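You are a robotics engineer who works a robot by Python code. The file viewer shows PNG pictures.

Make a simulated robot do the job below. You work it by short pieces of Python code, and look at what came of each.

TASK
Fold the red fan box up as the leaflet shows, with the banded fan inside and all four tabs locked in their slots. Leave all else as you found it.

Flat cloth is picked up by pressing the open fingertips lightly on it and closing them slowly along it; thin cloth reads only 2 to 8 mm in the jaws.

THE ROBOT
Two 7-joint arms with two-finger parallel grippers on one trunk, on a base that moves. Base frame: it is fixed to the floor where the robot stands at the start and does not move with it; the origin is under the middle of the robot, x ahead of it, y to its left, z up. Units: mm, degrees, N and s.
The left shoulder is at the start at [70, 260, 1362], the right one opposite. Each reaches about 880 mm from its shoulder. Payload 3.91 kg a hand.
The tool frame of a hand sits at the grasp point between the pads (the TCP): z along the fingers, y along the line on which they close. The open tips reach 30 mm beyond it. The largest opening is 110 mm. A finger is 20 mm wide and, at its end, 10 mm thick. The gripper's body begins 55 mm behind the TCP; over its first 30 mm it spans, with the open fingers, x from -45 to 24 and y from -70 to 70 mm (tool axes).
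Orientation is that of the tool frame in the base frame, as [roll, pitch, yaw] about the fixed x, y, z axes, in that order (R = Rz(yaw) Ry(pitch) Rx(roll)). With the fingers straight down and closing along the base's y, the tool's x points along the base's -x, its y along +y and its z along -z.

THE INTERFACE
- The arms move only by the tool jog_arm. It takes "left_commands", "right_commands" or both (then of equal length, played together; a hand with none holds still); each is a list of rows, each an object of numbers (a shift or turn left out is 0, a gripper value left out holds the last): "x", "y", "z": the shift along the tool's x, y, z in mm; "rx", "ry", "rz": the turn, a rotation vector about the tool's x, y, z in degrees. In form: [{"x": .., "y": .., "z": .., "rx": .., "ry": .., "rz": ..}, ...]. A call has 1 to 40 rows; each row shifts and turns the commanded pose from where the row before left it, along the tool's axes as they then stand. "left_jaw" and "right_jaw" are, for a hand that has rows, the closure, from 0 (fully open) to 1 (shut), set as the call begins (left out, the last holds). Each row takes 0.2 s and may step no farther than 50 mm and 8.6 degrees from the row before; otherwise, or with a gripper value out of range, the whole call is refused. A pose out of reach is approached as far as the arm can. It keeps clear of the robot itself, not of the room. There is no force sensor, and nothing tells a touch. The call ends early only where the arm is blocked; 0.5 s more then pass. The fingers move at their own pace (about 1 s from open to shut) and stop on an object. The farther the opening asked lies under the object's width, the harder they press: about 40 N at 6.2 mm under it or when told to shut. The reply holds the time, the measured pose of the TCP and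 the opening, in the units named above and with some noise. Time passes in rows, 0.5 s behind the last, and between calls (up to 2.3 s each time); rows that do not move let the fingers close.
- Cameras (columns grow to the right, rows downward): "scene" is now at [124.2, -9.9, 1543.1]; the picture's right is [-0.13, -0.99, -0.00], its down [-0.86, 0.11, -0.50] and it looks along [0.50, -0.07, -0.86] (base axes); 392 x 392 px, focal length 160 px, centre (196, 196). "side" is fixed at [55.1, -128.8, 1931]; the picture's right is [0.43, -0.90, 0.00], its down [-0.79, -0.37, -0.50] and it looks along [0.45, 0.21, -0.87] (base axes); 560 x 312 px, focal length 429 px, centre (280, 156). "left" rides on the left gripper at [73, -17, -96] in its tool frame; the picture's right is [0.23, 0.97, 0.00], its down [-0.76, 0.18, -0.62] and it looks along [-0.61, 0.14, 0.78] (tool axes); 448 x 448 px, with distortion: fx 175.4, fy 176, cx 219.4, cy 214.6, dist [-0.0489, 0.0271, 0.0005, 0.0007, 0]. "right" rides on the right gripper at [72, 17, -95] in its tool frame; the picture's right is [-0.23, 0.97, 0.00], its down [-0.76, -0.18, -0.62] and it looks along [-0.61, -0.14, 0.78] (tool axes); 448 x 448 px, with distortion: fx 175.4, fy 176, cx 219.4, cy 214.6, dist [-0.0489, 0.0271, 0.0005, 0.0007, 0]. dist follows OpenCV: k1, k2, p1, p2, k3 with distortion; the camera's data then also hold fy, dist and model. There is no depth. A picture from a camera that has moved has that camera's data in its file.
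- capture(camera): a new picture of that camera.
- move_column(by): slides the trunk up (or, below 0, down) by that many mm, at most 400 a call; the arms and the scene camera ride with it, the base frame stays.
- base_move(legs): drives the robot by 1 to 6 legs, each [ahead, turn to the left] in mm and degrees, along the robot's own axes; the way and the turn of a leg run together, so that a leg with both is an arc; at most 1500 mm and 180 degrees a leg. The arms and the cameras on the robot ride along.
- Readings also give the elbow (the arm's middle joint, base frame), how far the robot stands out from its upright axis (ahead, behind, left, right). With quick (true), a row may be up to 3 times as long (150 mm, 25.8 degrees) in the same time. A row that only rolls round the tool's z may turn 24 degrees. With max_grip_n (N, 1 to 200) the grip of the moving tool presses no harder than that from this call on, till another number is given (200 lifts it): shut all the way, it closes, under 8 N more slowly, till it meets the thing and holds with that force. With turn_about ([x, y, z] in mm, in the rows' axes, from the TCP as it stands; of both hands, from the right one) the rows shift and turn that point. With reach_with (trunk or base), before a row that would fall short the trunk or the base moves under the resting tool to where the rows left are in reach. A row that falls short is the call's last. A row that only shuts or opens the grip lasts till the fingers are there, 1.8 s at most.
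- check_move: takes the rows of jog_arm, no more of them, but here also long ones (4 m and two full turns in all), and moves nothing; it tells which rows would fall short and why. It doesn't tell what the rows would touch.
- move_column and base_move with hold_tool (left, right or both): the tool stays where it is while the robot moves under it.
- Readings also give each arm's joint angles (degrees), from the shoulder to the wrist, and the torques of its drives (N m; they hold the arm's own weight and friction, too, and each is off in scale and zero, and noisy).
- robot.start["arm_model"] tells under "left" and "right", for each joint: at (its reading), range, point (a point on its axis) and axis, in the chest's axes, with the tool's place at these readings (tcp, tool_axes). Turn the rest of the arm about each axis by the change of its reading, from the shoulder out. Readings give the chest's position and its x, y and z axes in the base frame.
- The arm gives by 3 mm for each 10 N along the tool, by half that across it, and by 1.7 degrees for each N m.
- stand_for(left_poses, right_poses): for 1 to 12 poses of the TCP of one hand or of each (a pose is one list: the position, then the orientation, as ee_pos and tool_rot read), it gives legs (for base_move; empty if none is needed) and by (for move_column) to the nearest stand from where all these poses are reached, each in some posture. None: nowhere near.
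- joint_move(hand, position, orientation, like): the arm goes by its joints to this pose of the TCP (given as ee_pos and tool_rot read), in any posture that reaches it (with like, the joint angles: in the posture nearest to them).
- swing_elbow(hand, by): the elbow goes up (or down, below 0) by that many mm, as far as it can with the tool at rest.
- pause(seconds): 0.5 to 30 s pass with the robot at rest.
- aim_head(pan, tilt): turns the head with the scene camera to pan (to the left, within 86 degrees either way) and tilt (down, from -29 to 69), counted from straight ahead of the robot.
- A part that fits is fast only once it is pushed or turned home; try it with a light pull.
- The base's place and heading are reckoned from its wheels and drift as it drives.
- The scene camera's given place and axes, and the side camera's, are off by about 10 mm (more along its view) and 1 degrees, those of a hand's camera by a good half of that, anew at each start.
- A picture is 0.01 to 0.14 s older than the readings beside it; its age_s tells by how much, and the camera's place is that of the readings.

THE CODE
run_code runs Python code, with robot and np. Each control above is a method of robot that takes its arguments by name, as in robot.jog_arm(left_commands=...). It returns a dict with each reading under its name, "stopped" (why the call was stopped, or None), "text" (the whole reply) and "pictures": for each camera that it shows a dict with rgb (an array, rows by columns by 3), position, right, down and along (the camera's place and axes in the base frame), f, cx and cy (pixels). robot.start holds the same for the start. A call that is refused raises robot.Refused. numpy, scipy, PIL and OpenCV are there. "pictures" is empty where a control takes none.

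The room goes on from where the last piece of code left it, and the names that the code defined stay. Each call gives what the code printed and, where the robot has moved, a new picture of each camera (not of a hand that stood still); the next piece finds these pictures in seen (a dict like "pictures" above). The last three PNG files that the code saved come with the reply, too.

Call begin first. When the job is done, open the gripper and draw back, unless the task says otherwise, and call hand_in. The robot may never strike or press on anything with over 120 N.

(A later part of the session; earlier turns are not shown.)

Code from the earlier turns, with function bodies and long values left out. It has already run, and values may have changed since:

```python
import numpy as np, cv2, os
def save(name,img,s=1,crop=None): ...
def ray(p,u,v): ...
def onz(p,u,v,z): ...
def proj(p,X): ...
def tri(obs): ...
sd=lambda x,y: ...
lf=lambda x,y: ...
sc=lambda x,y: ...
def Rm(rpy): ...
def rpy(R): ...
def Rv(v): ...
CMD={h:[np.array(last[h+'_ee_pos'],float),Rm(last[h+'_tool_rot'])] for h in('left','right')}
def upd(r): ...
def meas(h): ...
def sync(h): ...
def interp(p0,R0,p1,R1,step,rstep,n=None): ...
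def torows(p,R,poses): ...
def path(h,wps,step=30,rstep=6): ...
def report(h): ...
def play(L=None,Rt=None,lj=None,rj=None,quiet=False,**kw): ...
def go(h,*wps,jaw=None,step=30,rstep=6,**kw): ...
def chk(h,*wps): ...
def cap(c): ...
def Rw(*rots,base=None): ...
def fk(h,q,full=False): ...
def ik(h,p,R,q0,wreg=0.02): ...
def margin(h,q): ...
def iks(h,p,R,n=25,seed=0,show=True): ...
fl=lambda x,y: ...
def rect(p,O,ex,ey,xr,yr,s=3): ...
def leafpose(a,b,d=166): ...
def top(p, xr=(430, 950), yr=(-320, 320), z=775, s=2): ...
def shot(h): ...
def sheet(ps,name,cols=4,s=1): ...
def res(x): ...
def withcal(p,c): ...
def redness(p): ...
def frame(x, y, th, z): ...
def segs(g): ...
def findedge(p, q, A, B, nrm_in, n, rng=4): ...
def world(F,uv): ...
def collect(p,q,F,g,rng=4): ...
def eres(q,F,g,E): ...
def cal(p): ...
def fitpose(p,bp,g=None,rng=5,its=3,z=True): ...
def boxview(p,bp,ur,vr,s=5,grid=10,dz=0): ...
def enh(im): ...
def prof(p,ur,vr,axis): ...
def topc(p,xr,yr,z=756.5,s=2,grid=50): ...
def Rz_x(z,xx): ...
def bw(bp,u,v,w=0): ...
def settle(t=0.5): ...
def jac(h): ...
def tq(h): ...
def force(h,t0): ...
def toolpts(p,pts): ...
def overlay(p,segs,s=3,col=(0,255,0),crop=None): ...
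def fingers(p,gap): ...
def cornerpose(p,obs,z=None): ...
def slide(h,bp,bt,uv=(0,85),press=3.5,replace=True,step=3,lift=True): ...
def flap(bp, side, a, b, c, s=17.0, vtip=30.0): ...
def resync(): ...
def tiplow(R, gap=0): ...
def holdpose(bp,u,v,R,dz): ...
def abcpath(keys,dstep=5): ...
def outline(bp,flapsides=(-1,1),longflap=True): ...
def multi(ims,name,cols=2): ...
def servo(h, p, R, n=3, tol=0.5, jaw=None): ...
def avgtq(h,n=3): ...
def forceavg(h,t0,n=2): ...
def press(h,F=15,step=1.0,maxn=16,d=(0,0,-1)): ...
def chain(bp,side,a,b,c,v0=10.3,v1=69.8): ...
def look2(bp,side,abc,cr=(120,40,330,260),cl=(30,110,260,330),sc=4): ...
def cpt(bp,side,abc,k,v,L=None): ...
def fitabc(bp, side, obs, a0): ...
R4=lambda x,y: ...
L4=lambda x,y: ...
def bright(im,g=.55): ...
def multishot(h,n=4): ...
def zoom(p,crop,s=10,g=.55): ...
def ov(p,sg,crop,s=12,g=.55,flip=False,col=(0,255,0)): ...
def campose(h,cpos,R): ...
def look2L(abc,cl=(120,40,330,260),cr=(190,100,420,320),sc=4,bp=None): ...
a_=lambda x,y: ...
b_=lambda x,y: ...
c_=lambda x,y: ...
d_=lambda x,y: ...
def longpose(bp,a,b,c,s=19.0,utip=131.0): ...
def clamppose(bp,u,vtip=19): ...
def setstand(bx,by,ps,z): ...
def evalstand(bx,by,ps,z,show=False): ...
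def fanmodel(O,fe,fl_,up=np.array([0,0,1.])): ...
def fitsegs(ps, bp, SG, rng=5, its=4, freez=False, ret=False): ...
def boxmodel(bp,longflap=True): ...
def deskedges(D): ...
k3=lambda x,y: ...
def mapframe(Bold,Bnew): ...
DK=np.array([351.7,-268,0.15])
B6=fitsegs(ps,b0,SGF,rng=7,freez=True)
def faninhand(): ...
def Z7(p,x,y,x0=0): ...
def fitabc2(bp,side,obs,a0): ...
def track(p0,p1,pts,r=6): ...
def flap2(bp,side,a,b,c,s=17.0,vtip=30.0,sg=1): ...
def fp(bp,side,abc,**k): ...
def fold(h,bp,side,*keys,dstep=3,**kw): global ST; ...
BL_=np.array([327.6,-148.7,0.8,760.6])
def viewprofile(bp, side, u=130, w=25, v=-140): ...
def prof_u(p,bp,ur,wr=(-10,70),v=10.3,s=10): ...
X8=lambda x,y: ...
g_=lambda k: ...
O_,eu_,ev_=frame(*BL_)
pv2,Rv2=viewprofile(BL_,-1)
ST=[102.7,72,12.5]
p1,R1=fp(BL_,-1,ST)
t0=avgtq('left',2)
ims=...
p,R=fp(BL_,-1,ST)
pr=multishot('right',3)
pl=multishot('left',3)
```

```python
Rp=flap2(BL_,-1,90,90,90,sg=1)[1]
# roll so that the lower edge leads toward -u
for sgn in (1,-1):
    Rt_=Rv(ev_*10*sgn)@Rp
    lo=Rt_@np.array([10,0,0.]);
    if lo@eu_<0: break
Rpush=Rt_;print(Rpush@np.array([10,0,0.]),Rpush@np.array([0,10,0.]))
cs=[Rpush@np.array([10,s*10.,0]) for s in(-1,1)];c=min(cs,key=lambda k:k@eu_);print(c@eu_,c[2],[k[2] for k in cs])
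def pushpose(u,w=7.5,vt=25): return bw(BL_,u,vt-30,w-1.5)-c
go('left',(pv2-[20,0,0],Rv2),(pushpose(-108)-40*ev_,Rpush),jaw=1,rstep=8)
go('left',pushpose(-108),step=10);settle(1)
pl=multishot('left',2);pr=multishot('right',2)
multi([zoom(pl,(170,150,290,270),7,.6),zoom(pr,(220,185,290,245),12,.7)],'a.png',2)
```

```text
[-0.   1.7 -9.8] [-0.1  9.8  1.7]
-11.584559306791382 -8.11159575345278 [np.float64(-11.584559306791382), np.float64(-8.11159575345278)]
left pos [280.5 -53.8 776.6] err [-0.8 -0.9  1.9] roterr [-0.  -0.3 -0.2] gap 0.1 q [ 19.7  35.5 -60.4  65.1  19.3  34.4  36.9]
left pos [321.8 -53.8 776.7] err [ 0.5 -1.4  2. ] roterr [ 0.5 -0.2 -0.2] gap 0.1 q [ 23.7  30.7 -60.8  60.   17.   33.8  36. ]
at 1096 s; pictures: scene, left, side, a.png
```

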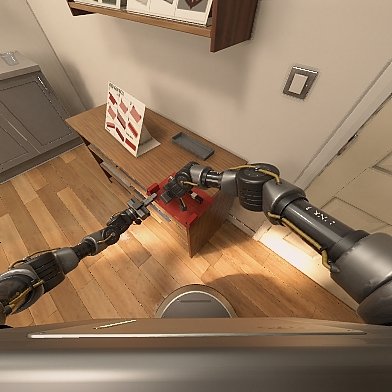

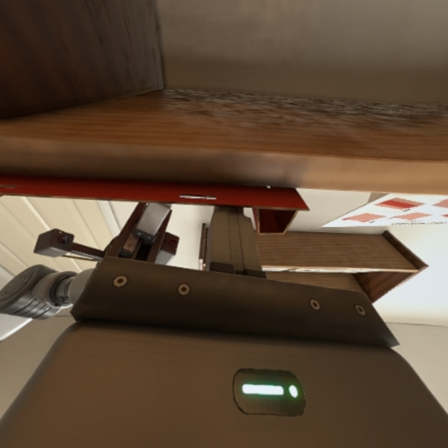

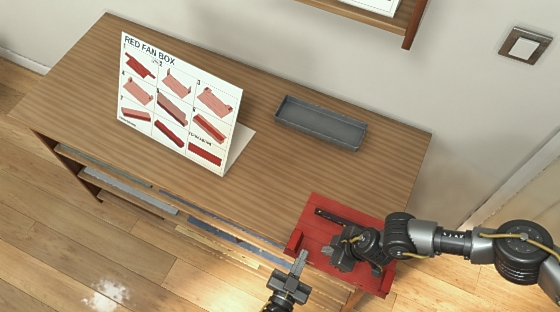

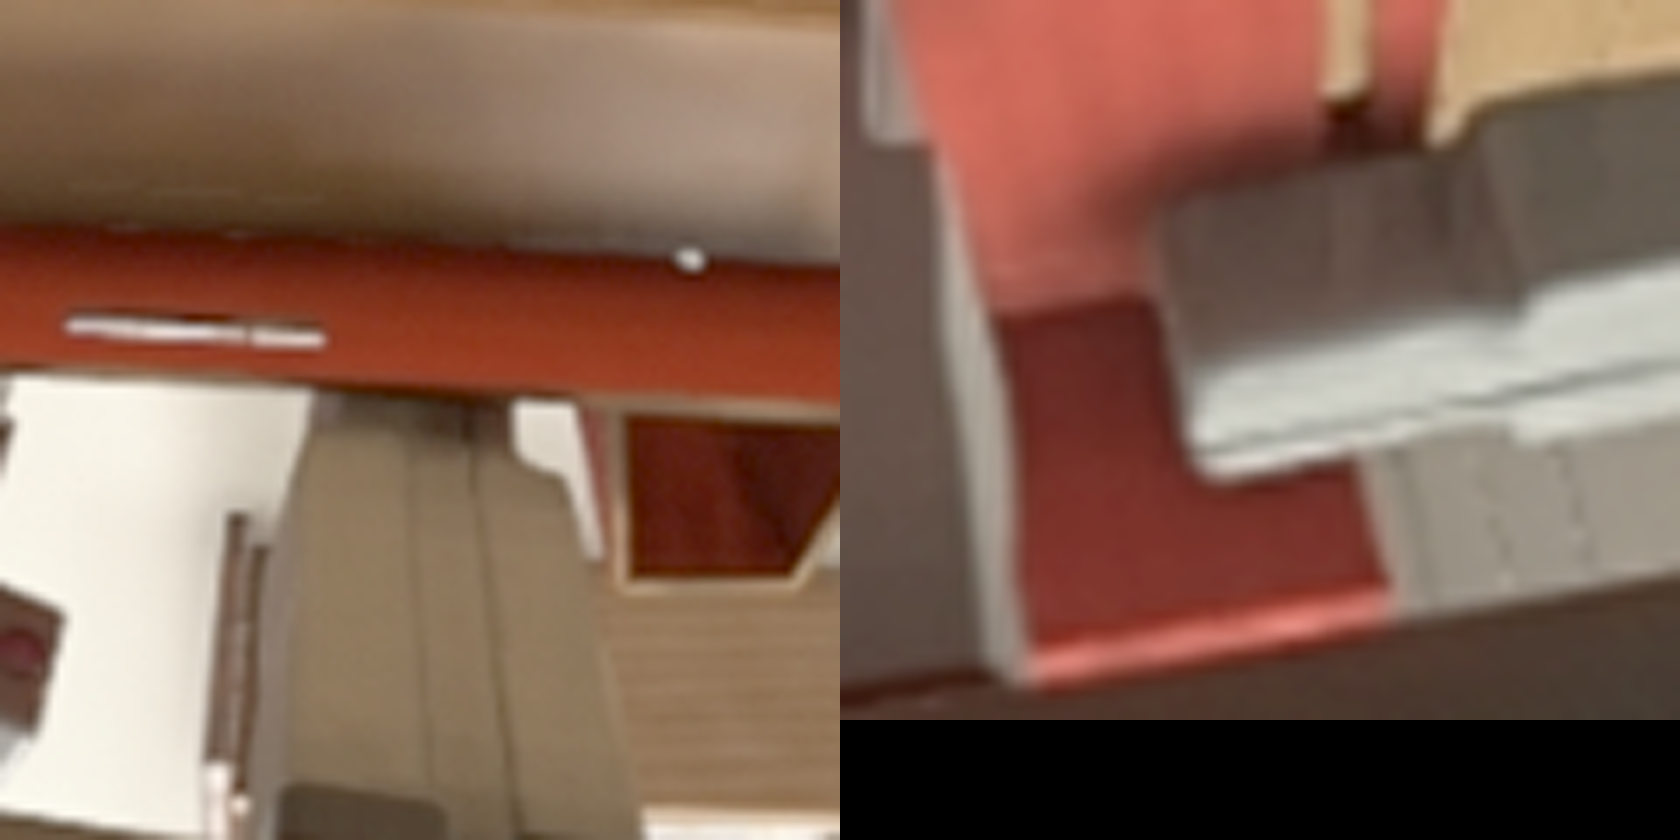

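```python
ims=[];t0=avgtq('left',2)
for u in (-117,-121,-124,-126,-128):
    go('left',pushpose(u),step=3,quiet=True);f=forceavg('left',t0,1)
    pl=multishot('left',2);pr=multishot('right',2)
    print(u,(meas('left')[0]+c-O_)@eu_,f)
    ims+=[np.vstack([zoom(pl,(235,180,305,245),5,.6),zoom(pr,(225,195,295,245),5,.7)])]
multi(ims,'a.png',5)
```

```text
-117 -117.06224707350866 [ 0.5 -0.  -0.1]
-121 -120.87863128115099 [-0.5 -1.2 -0.1]
-124 -124.26852633654522 [ 0.  -1.  -0.1]
-126 -125.66001256195476 [-0.4 -1.8  0.7]
-128 -127.45425223303585 [ 0.7 -1.1 -0.3]
at 1103 s; pictures: scene, left, side, a.png
```

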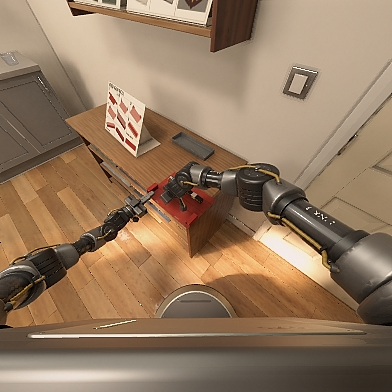

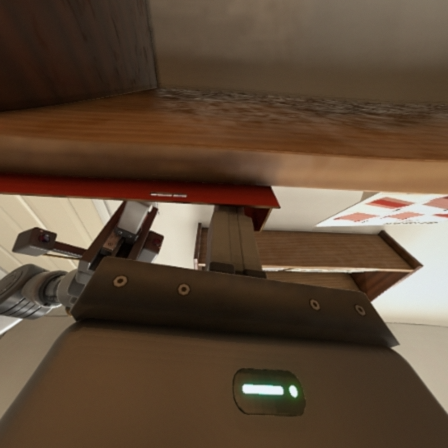

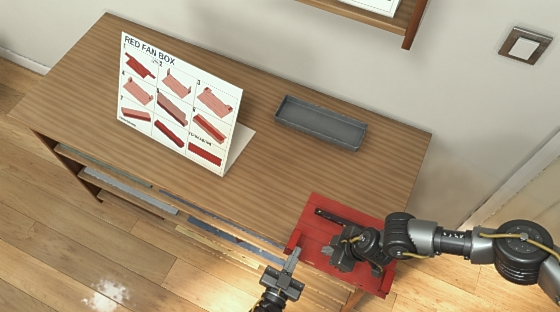

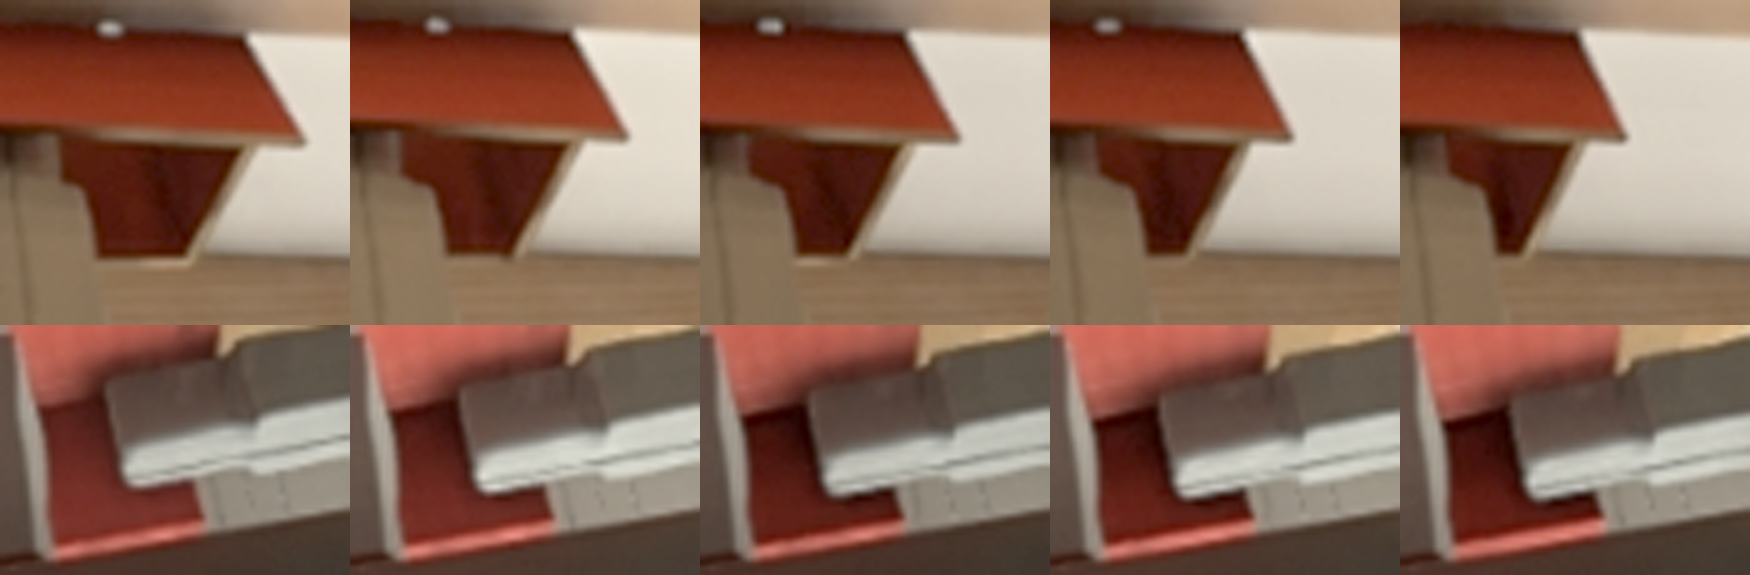

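```python
def topedge(p):
    im=p['rgb'].astype(float)[:,:,0];out=[]
    for x in (244,250,256):
        col=im[228:244,x-1:x+2].mean(1);i=col.argmax();lo=col[:i].min();th=(lo+col[i])/2
        j=i
        while col[j]>th: j-=1
        out.append(228+j+(th-col[j])/(col[j+1]-col[j]))
    return np.round(out,2)
print(topedge(multishot('right',4)))
ims=[]
for u in (-129.5,-131):
    go('left',pushpose(u),step=3,quiet=True);f=forceavg('left',t0,2)
    pl=multishot('left',2);pr=multishot('right',4)
    print(u,(meas('left')[0]+c-O_)@eu_,f,topedge(pr))
    ims+=[np.vstack([zoom(pl,(225,175,295,245),8,.6),zoom(pr,(225,195,295,245),8,.7)])]
multi(ims,'a.png',2)
```

```text
[236.8 235.7 234.5]
-129.5 -128.68066340449138 [-0.2 -2.6  0.8] [236.9 235.7 234.5]
-131 -130.3693279510359 [ 0.  -1.5 -0.2] [237.2 236.1 234.9]
at 1106 s; pictures: scene, side, a.png
```

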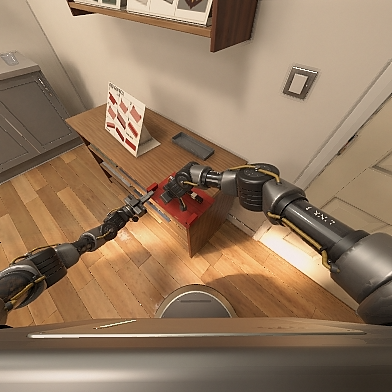

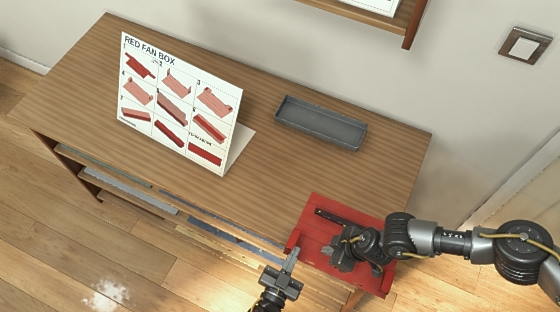

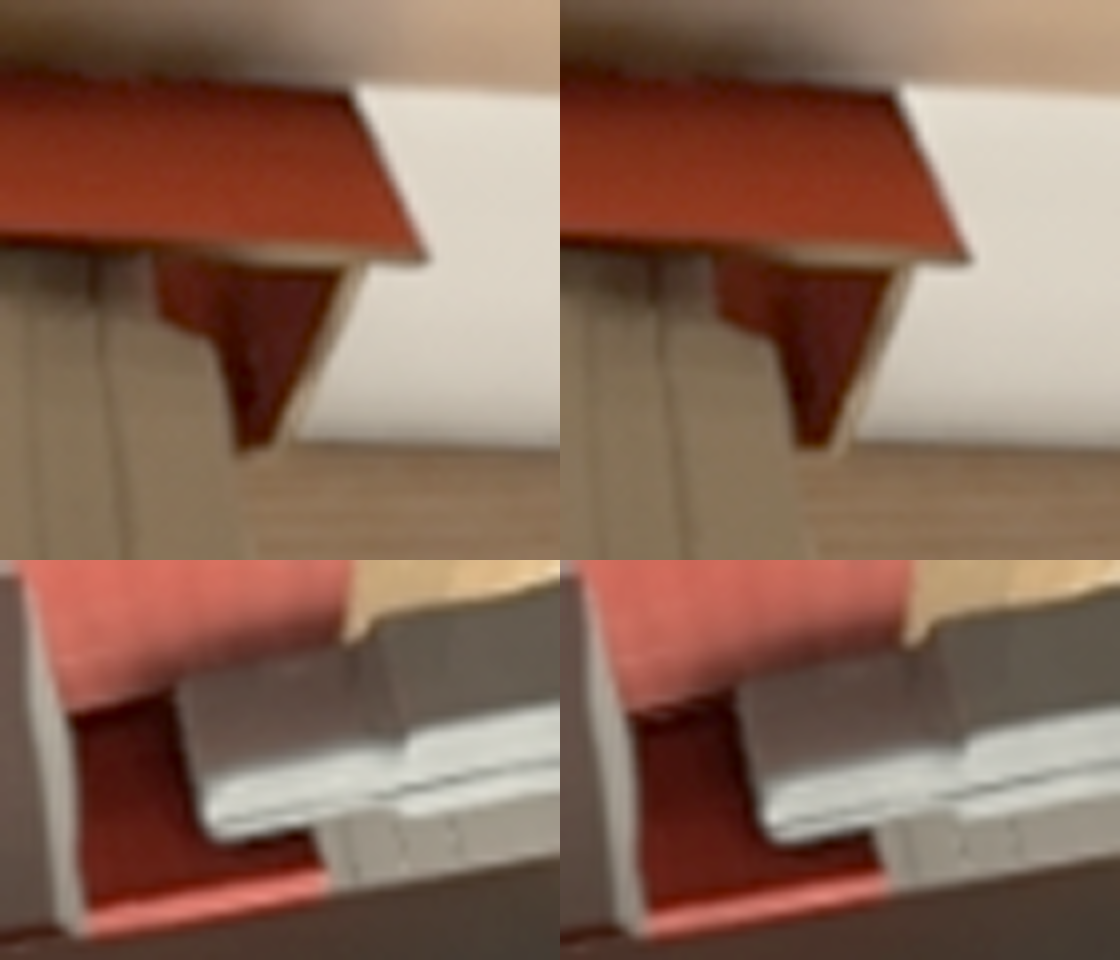

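```python
ims=[]
for u in (-129,-127.5,-126,-124.5,-122):
    go('left',pushpose(u),step=3,quiet=True);settle(1);e0=topedge(multishot('right',3));settle(8)
    pl=multishot('left',2);pr=multishot('right',4)
    print(u,(meas('left')[0]+c-O_)@eu_,e0,topedge(pr))
    ims+=[np.vstack([zoom(pl,(235,180,305,245),5,.6),zoom(pr,(228,200,278,245),7,.7)])]
multi(ims,'a.png',5)
```

```text
-129 -129.46522702532576 [237.3 236.2 235.1] [237.3 236.2 235. ]
-127.5 -126.858499372732 [237.3 236.2 235. ] [237.3 236.2 235. ]
-126 -125.655823907853 [237.4 236.2 235.1] [237.4 236.2 235. ]
-124.5 -125.66838987015824 [237.4 236.2 235.1] [237.4 236.3 235.1]
-122 -122.76029524232777 [237.4 236.3 235.1] [237.4 236.3 235.1]
at 1154 s; pictures: scene, left, side, a.png
```

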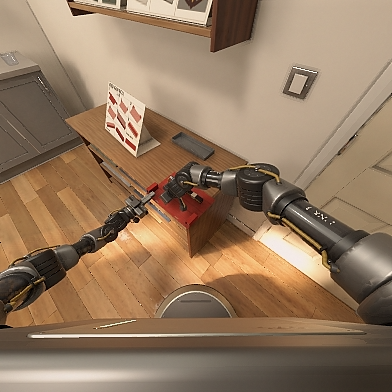

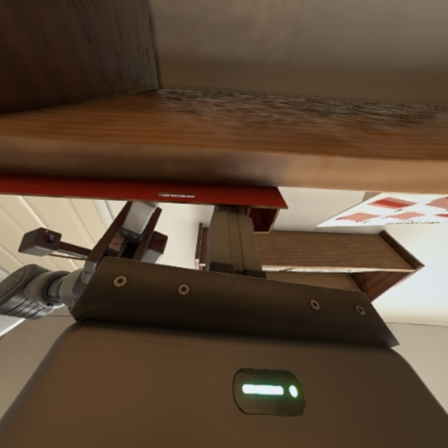

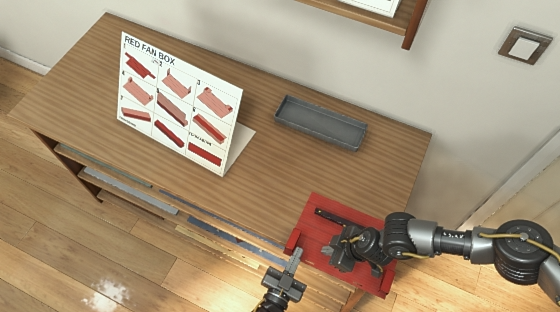

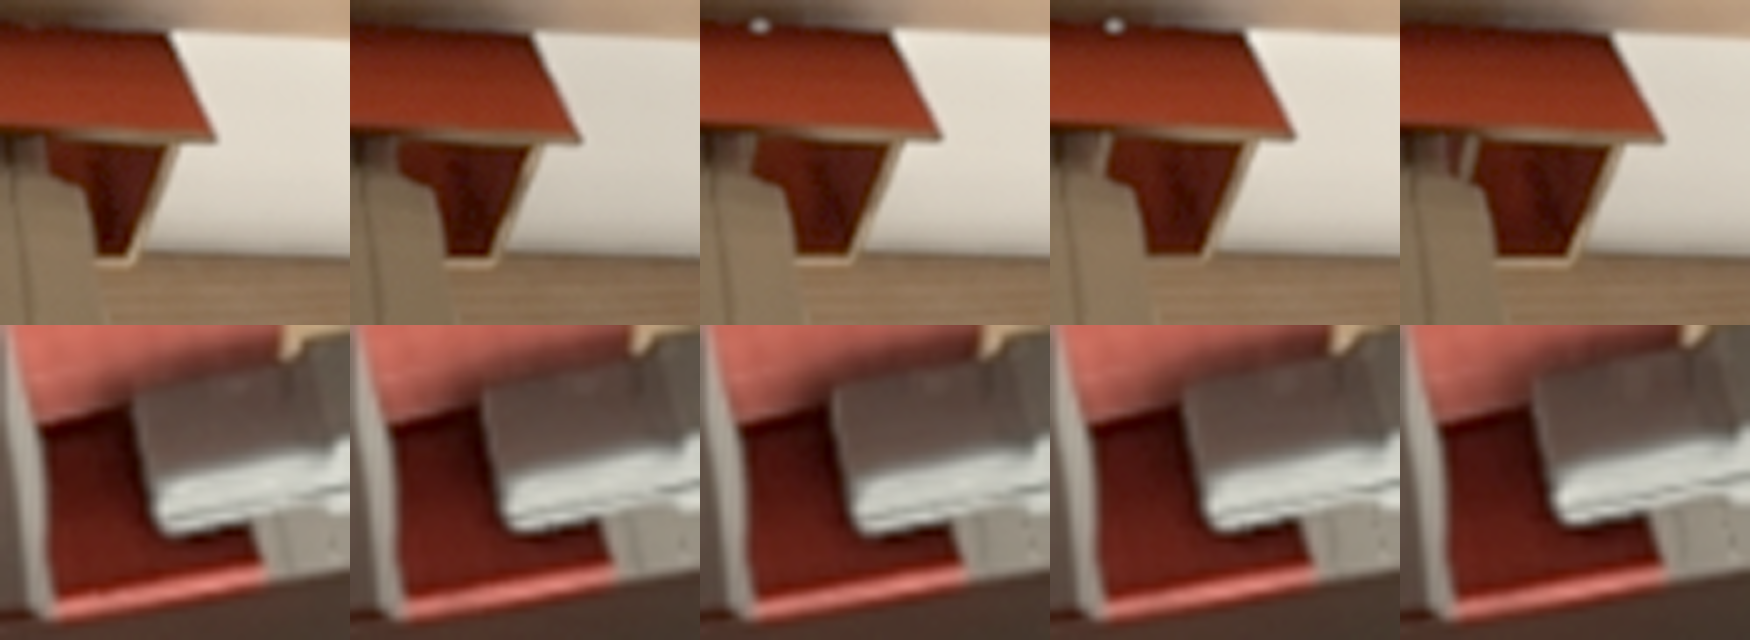

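```python
go('left',pushpose(-114),step=4,quiet=True)
go('left',CMD['left'][0]-40*ev_,step=10,quiet=True)
go('left',(pv2-[20,0,0],Rv2),(pv2,Rv2),rstep=8);settle(1)
pl=multishot('left',4);pr=multishot('right',4);print(topedge(pr))
multi([zoom(pr,(220,190,280,245),14,.7),prof_u(pl,BL_,(-170,-80))],'a.png',2)
```

```text
left pos [281.   -4.7 861.1] err [-0.6 -2.4  2.5] roterr [ 0.2 -0.2  0.3] gap 0.1 q [ 23.2  44.1 -55.7  77.   12.1  27.2  49.8]
[237.5 236.4 235.3]
at 1158 s; pictures: scene, left, side, a.png
```

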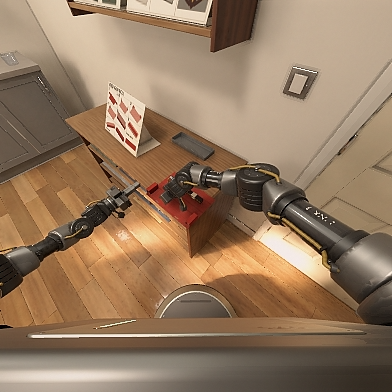

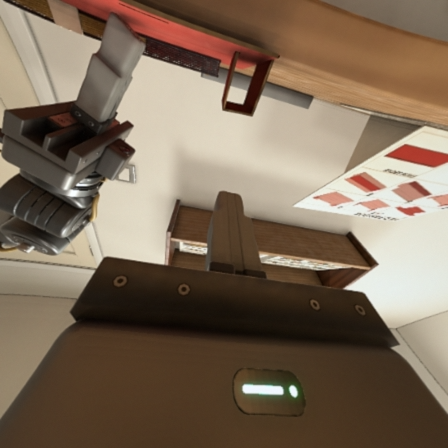

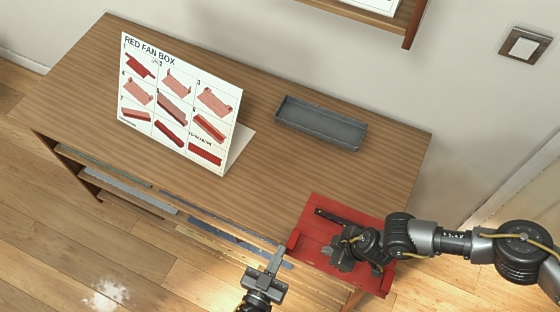

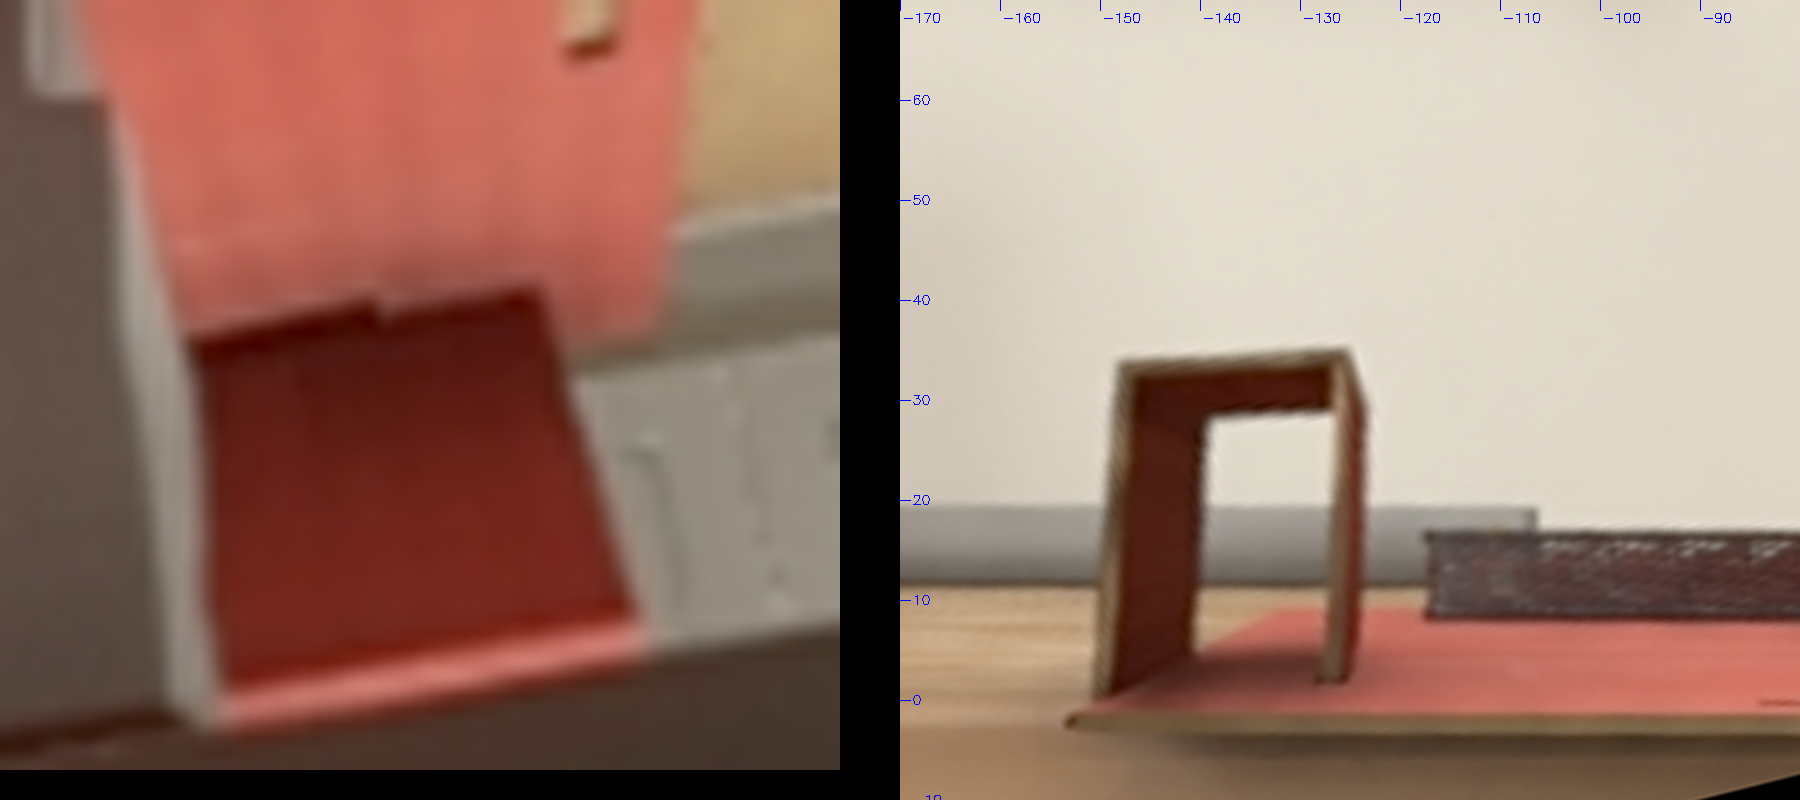

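```python
for abc in [(97.5,77.5,83),(93.5,83.8,94),(93.5,86.5,91.5),(92,82,96),(90,90,90)]:
    ch=chain(B6,-1,*abc)[0];print(abc,proj(cal(pr),np.array([ch[2],ch[3],ch[5]])).round(2).tolist(),((ch[5]-frame(*B6)[0])@eu_).round(1),(ch[5][2]-B6[3]).round(1),(ch[2][2]-B6[3]).round(1))
ims=[zoom(pl,(215,40,285,125),10,.6)]
for i in range(2):
    settle(30);pl=multishot('left',4);pr=multishot('right',4);print(topedge(pr));ims.append(zoom(pl,(215,40,285,125),10,.6))
multi([i[::-1,::-1][:,30:660] for i in ims],'a.png',3)
```

```text
(97.5, 77.5, 83) [[263.35, 233.27], [256.41, 207.47], [241.87, 208.81]] -115.3 0.6 34.6
(93.5, 83.8, 94) [[263.18, 233.21], [256.27, 209.36], [242.36, 210.72]] -125.6 -0.8 34.0
(93.5, 86.5, 91.5) [[262.99, 232.4], [256.1, 208.67], [242.22, 210.04]] -125.7 -1.9 32.9
(92, 82, 96) [[263.39, 234.42], [256.48, 210.34], [242.54, 211.67]] -125.8 0.5 35.3
(90, 90, 90) [[262.96, 232.86], [256.12, 209.05], [242.3, 210.39]] -126.9 -1.8 33.0
[237.5 236.4 235.4]
[237.4 236.4 235.3]
at 1218 s; pictures: scene, side, a.png
```

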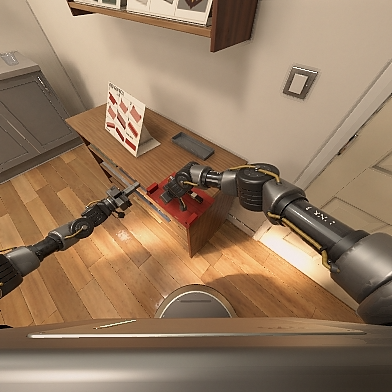

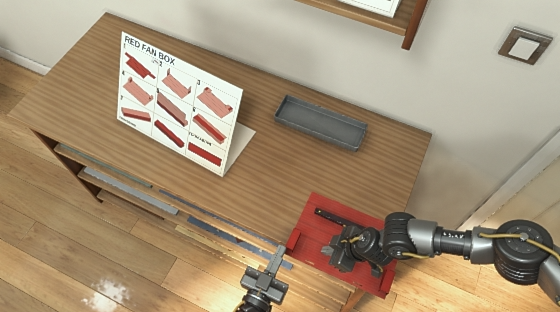

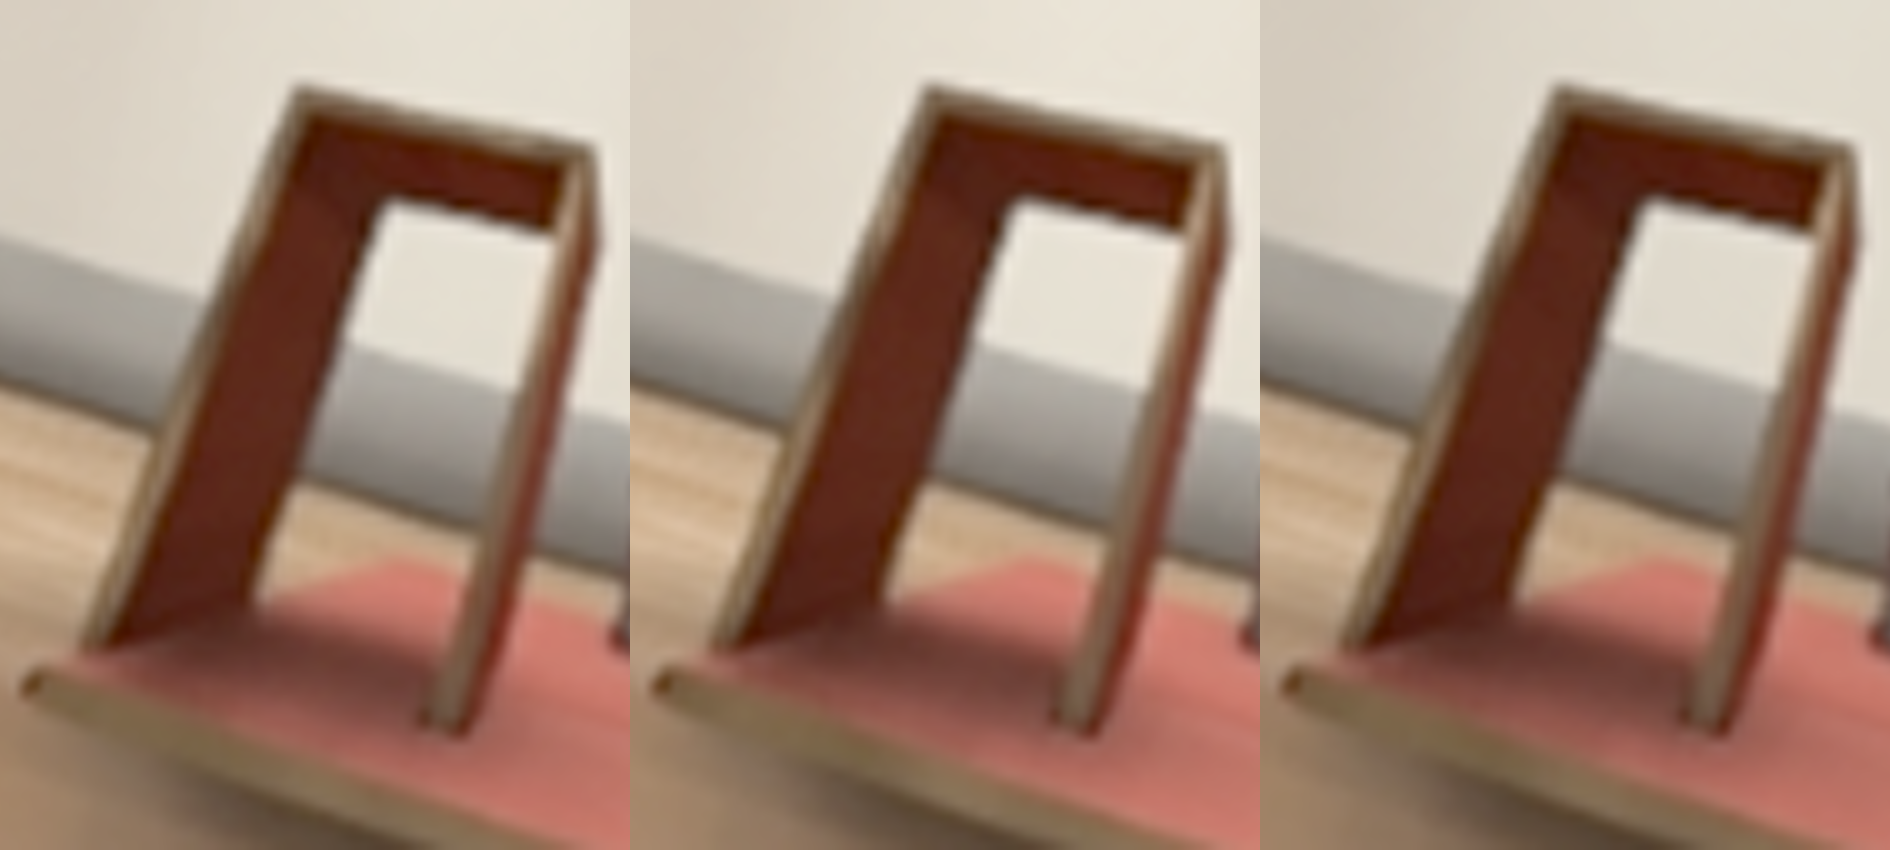

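```python
Rtop=Rv(-eu_*35)@Rv2
print(Rtop[:,2],Rtop[:,0])
ctip=Rtop@np.array([10,0,30.])
def toppose(u,v,w): return bw(BL_,u,v,w)-ctip
go('left',(toppose(-128,30,50),Rtop),step=20)
go('left',toppose(-128,36,38.5),step=4);settle(1)
pl=multishot('left',3);pr=multishot('right',3);print(topedge(pr))
ims=[prof_u(pl,BL_,(-160,-105),(-8,55))]
t0=press('left',F=7,step=1.2,maxn=10)
pl=multishot('left',3);pr=multishot('right',3);print(topedge(pr))
ims+=[prof_u(pl,BL_,(-160,-105),(-8,55))]
go('left',toppose(-128,36,40),step=3);settle(1)
pl=multishot('left',3);pr=multishot('right',3);print(topedge(pr))
ims+=[prof_u(pl,BL_,(-160,-105),(-8,55))]
multi(ims,'a.png',3)
```

```text
[ 0.8  0.  -0.6] [-0.6 -0.  -0.8]
left pos [336.5 -20.4 838.2] err [-0.5  0.2  2.2] roterr [ 0.2 -0.1  0.1] gap 0.1 q [ 42.8  43.9 -66.2  85.5 -19.7  -9.   58.3]
left pos [343.1 -22.1 827.6] err [ 0.1 -1.6  3.1] roterr [ 0.2 -0.2  0.2] gap 0.1 q [ 42.5  42.4 -66.5  82.8 -19.   -7.9  57.1]
[237.9 237.  235.8]
[343.  -20.5 823.3] [342.3 -21.5 825.4] [-0.7 -0.   0.6]
[343.  -20.5 822.1] [342.3 -20.6 824.6] [-0.9 -0.4  0.7]
[343.  -20.5 820.9] [343.1 -20.3 823.6] [ 1.3  0.4 -0.6]
[343.  -20.5 819.7] [343.6 -21.2 822.2] [-0.3  0.2  0.3]
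[343.  -20.5 818.5] [343.3 -21.5 821.7] [0.4 0.5 0.7]
[343.  -20.5 817.3] [342.3 -20.4 821.2] [0.6 0.3 2.2]
[343.  -20.5 816.1] [342.7 -20.7 821. ] [1.9 1.  4.7]
[343.  -20.5 814.9] [342.7 -20.9 820.9] [1.1 1.2 6.5]
[343.  -20.5 813.7] [343.  -21.3 822.2] [1.5 1.4 7.9]
[236.8 236.  234.9]
left pos [342.8 -21.1 829.5] err [-0.2 -0.6  3.5] roterr [ 0.2 -0.1  0. ] gap 0.1 q [ 42.4  42.3 -66.1  82.9 -19.3  -8.1  57.1]
[237.  236.2 235.1]
at 1235 s; pictures: scene, left, side, a.png
```

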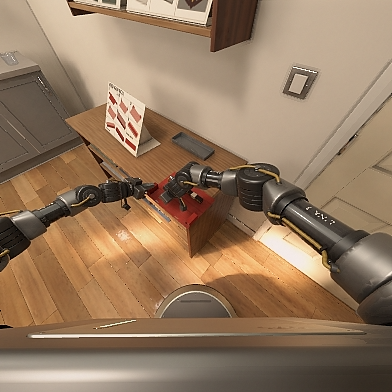

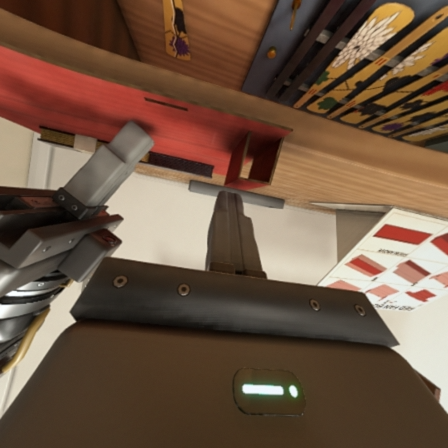

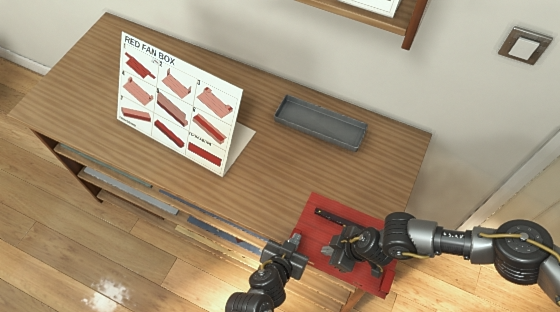

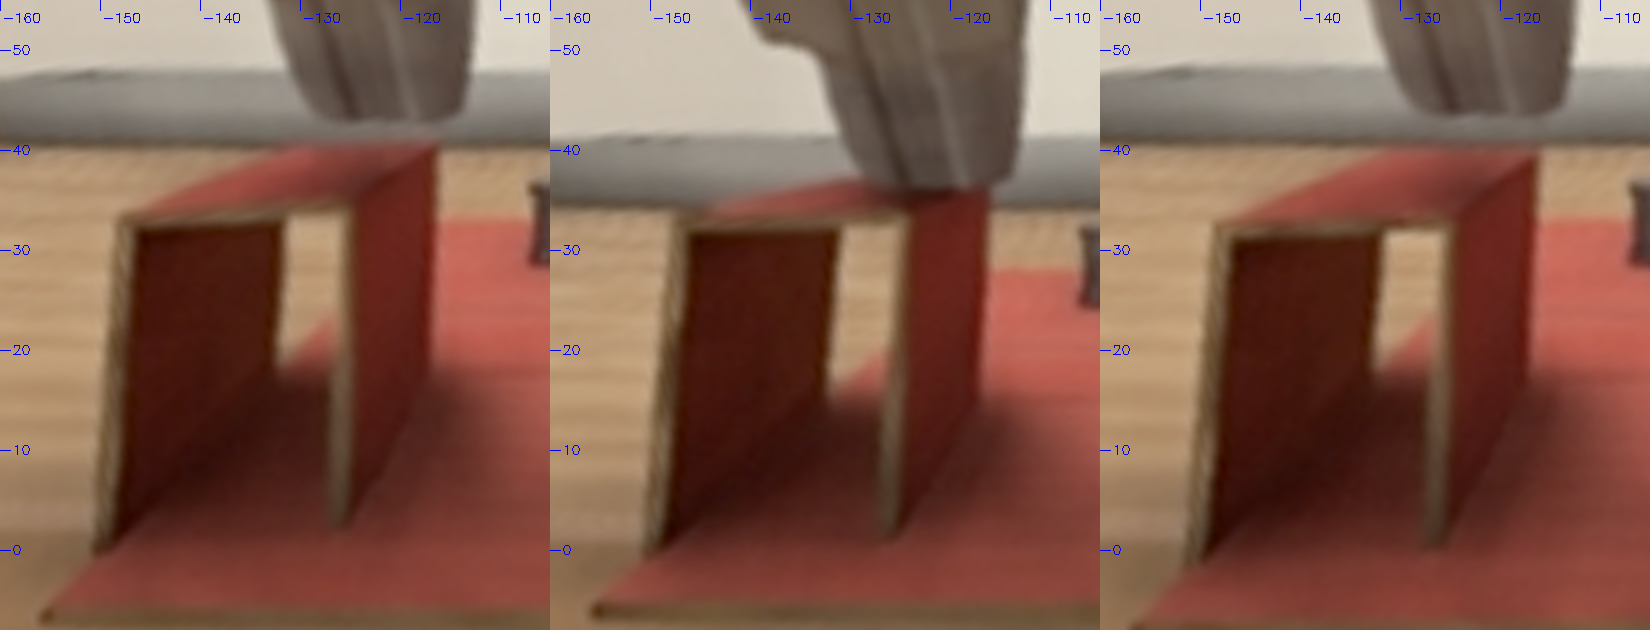

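```python
go('left',toppose(-128,30,60),step=10,quiet=True)
go('left',toppose(-128,-70,60),toppose(128,-70,60),toppose(128,30,55),step=25)
go('left',toppose(128,36,38.5),step=4);settle(1)
pl=multishot('left',3)
ims=[prof_u(pl,BL_,(105,160),(-8,55))]
t0=press('left',F=6,step=1.2,maxn=10)
pl=multishot('left',3)
ims+=[prof_u(pl,BL_,(105,160),(-8,55))]
go('left',toppose(128,36,40),step=3);settle(1)
pl=multishot('left',3);pr=multishot('right',3);print(topedge(pr))
ims+=[prof_u(pl,BL_,(105,160),(-8,55))]
multi(ims,'a.png',3)
```

```text
left pos [ 342.3 -277.4  841.2] err [ 1.8 -0.9  0.2] roterr [ 0.2 -0.2  0.2] gap 0.1 q [ 26.   31.1 -70.5 113.7  -0.3 -46.7  43.7]
left pos [ 347.5 -276.1  826.6] err [1.  0.3 2.1] roterr [ 0.2 -0.2  0.2] gap 0.1 q [ 25.2  30.  -70.9 110.5   1.2 -44.4  42. ]
[ 346.5 -276.4  823.3] [ 347.6 -278.2  823.8] [ 0.2  0.1 -0.1]
[ 346.5 -276.4  822.1] [ 347.1 -277.5  823.9] [ 1.  -0.1 -0.9]
[ 346.5 -276.4  820.9] [ 347.3 -277.9  821.2] [-0.1  0.  -0. ]
[ 346.5 -276.4  819.7] [ 346.8 -277.1  822.3] [ 1.9  0.1 -0.3]
[ 346.5 -276.4  818.5] [ 347.  -277.1  822.1] [1.  0.2 2.4]
[ 346.5 -276.4  817.3] [ 346.9 -277.8  821.5] [0.4 0.6 4.7]
[ 346.5 -276.4  816.1] [ 346.9 -277.3  821.3] [2.1 0.1 5.2]
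[ 346.5 -276.4  814.9] [ 347.  -277.8  821.2] [1.6 0.9 6.8]
left pos [ 347.4 -276.8  828.7] err [ 0.9 -0.4  2.7] roterr [ 0.2 -0.2  0.1] gap 0.1 q [ 25.2  30.  -70.5 110.8   0.8 -44.7  42.1]
[236.7 235.6 234.5]
at 1254 s; pictures: scene, left, side, a.png
```

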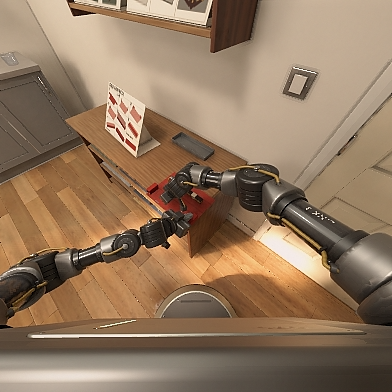

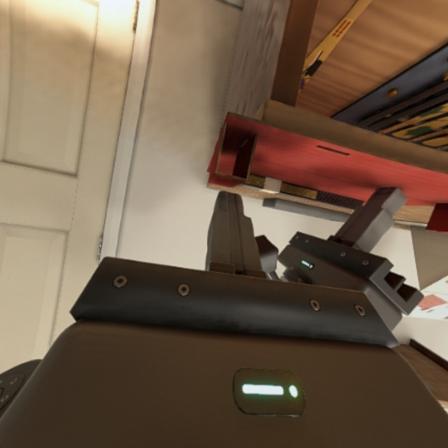

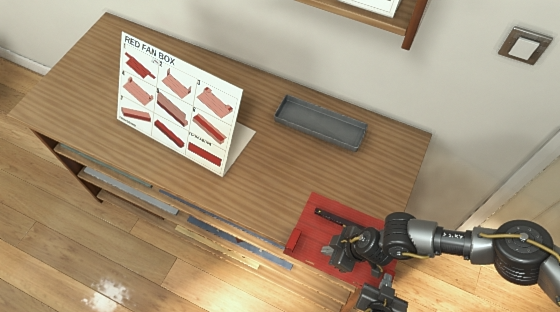

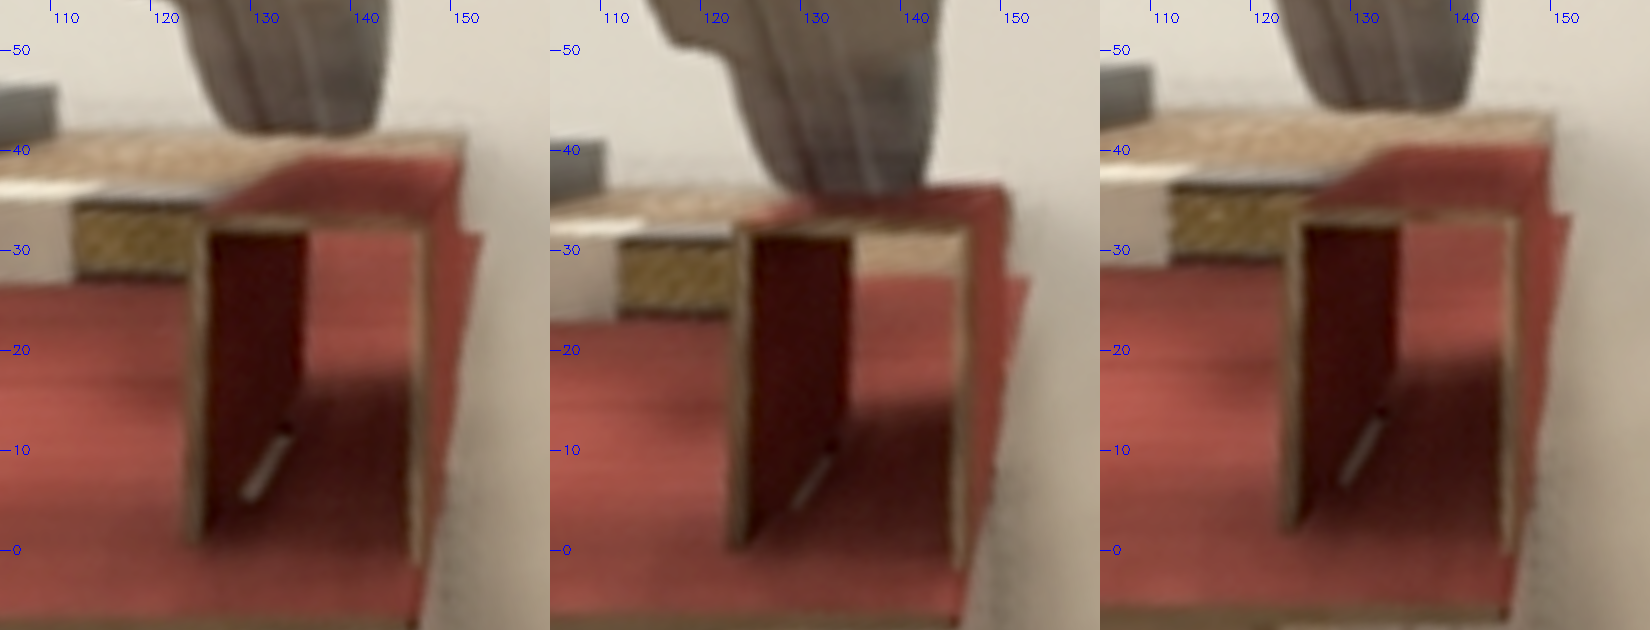

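```python
go('left',toppose(128,30,55),toppose(120,-60,55),step=15,quiet=True)
pc,Rc=clamppose(BL_,103,19);pc=pc+[0,0,-0.5]
go('left',(pc-60*ev_+[0,0,15],Rc),jaw=1-22/110,rstep=8)
go('left',pc-30*ev_,step=10);settle(1)
pl=multishot('left',2)
multi([ov(pl,boxmodel(BL_)+deskedges(DK),(130,80,330,280),4),ov(pl,fingers(pl,22),(130,80,330,280),4)],'a.png',2)
```

```text
left pos [ 258.5 -253.9  776.6] err [ 0.5 -1.2  2.5] roterr [-0.   0.1  0.2] gap 21.8 q [ -0.2  31.  -57.5  90.9  20.3  19.2 113.7]
left pos [ 288.9 -253.6  761.3] err [ 0.9 -1.3  2.2] roterr [-0.   0.1  0.2] gap 21.8 q [  2.7  26.5 -57.4  84.5  18.9  20.5 113.8]
at 1262 s; pictures: scene, left, side, a.png
```

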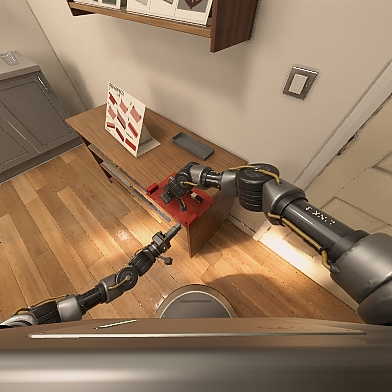

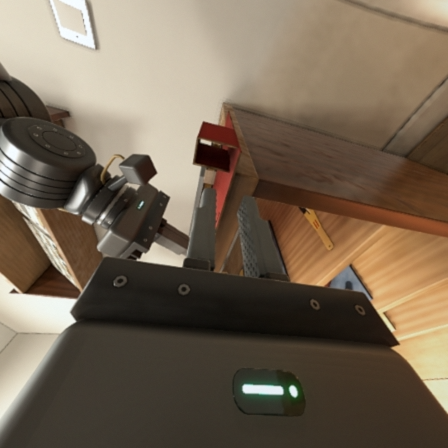

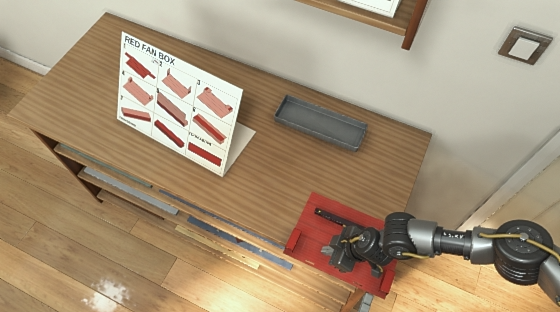

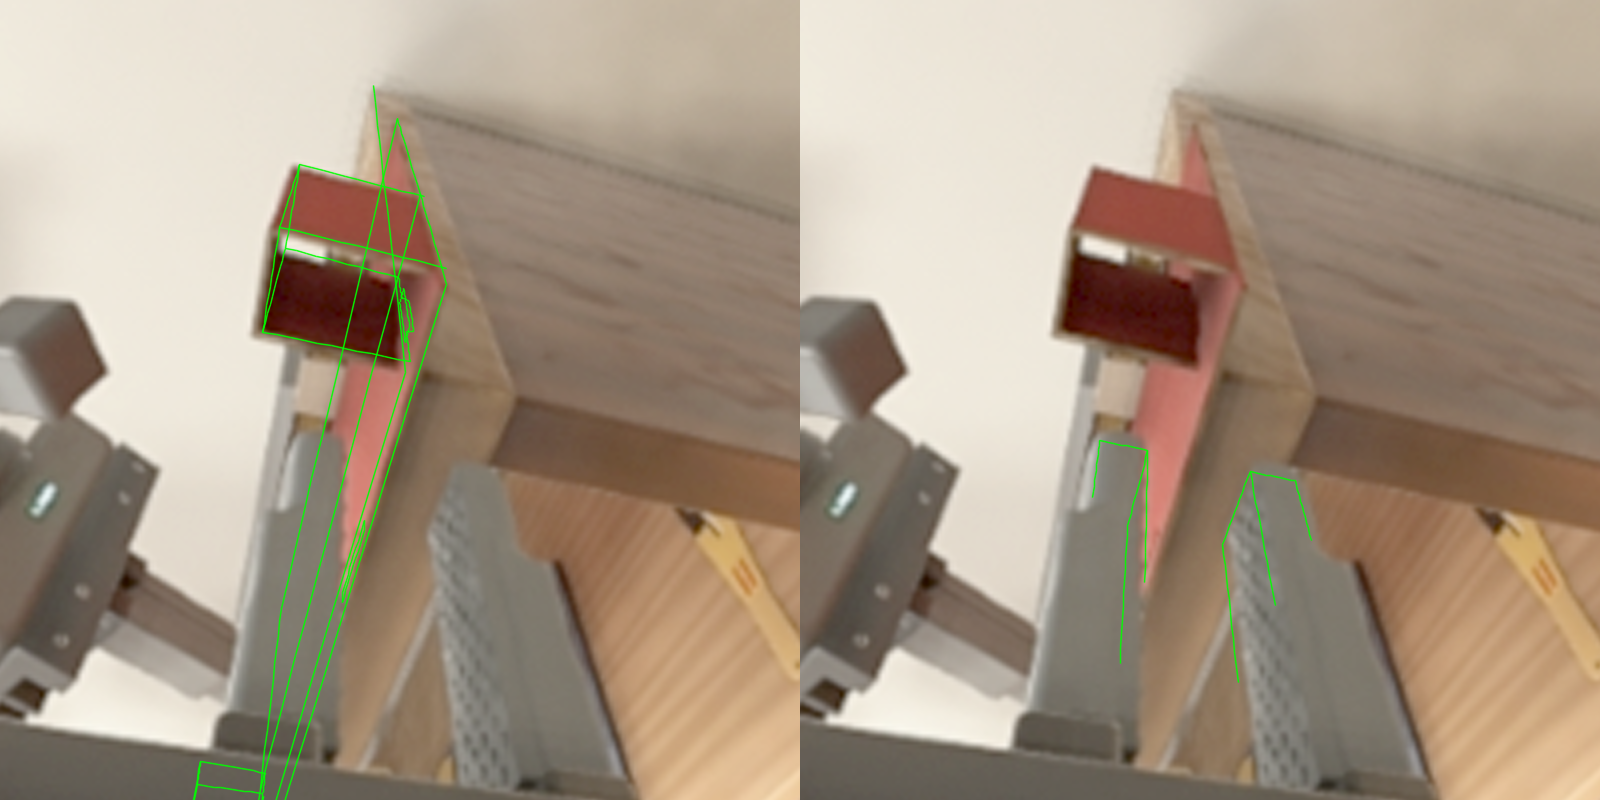

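```python
go('left',pc,step=8);tl0=avgtq('left',2)
go('left',pc,jaw=1,max_grip_n=40);settle(1);print(forceavg('left',tl0));report('left')
go('right',CMD['right'][0]+[0,0,20],step=5);print(forceavg('left',tl0))
pl=multishot('left',2);pr=multishot('right',2)
multi([ov(pl,boxmodel(BL_)+deskedges(DK),(130,80,330,280),4),ov(pr,boxmodel(B6),(0,0,448,300),2)],'a.png',2)
```

```text
left pos [ 318.9 -252.   761.9] err [ 0.9 -0.2  2.8] roterr [0.1 0.1 0.3] gap 21.8 q [  5.5  23.3 -57.1  81.3  17.4  19.6 113.8]
left pos [ 319.1 -252.2  761.8] err [ 1.1 -0.4  2.7] roterr [0.1 0.1 0.2] gap 1.2 q [  5.5  23.3 -57.1  81.2  17.4  19.6 113.7]
[-0.9 -0.   0.4]
left pos [ 319.1 -252.2  761.8] err [ 1.1 -0.4  2.7] roterr [-0.   0.1  0.2] gap 1.1 q [  5.5  23.3 -57.1  81.2  17.3  19.6 113.8]
right pos [ 379.  -117.4  806.8] err [-0.6  0.6  0.6] roterr [-0.   0.3 -0.2] gap 0.1 q [  68.    -9.8 -101.5   51.8  -39.9  -17.2   95.4]
[-1.5 -0.2  2.8]
at 1269 s; pictures: scene, right, left, side, a.png
```

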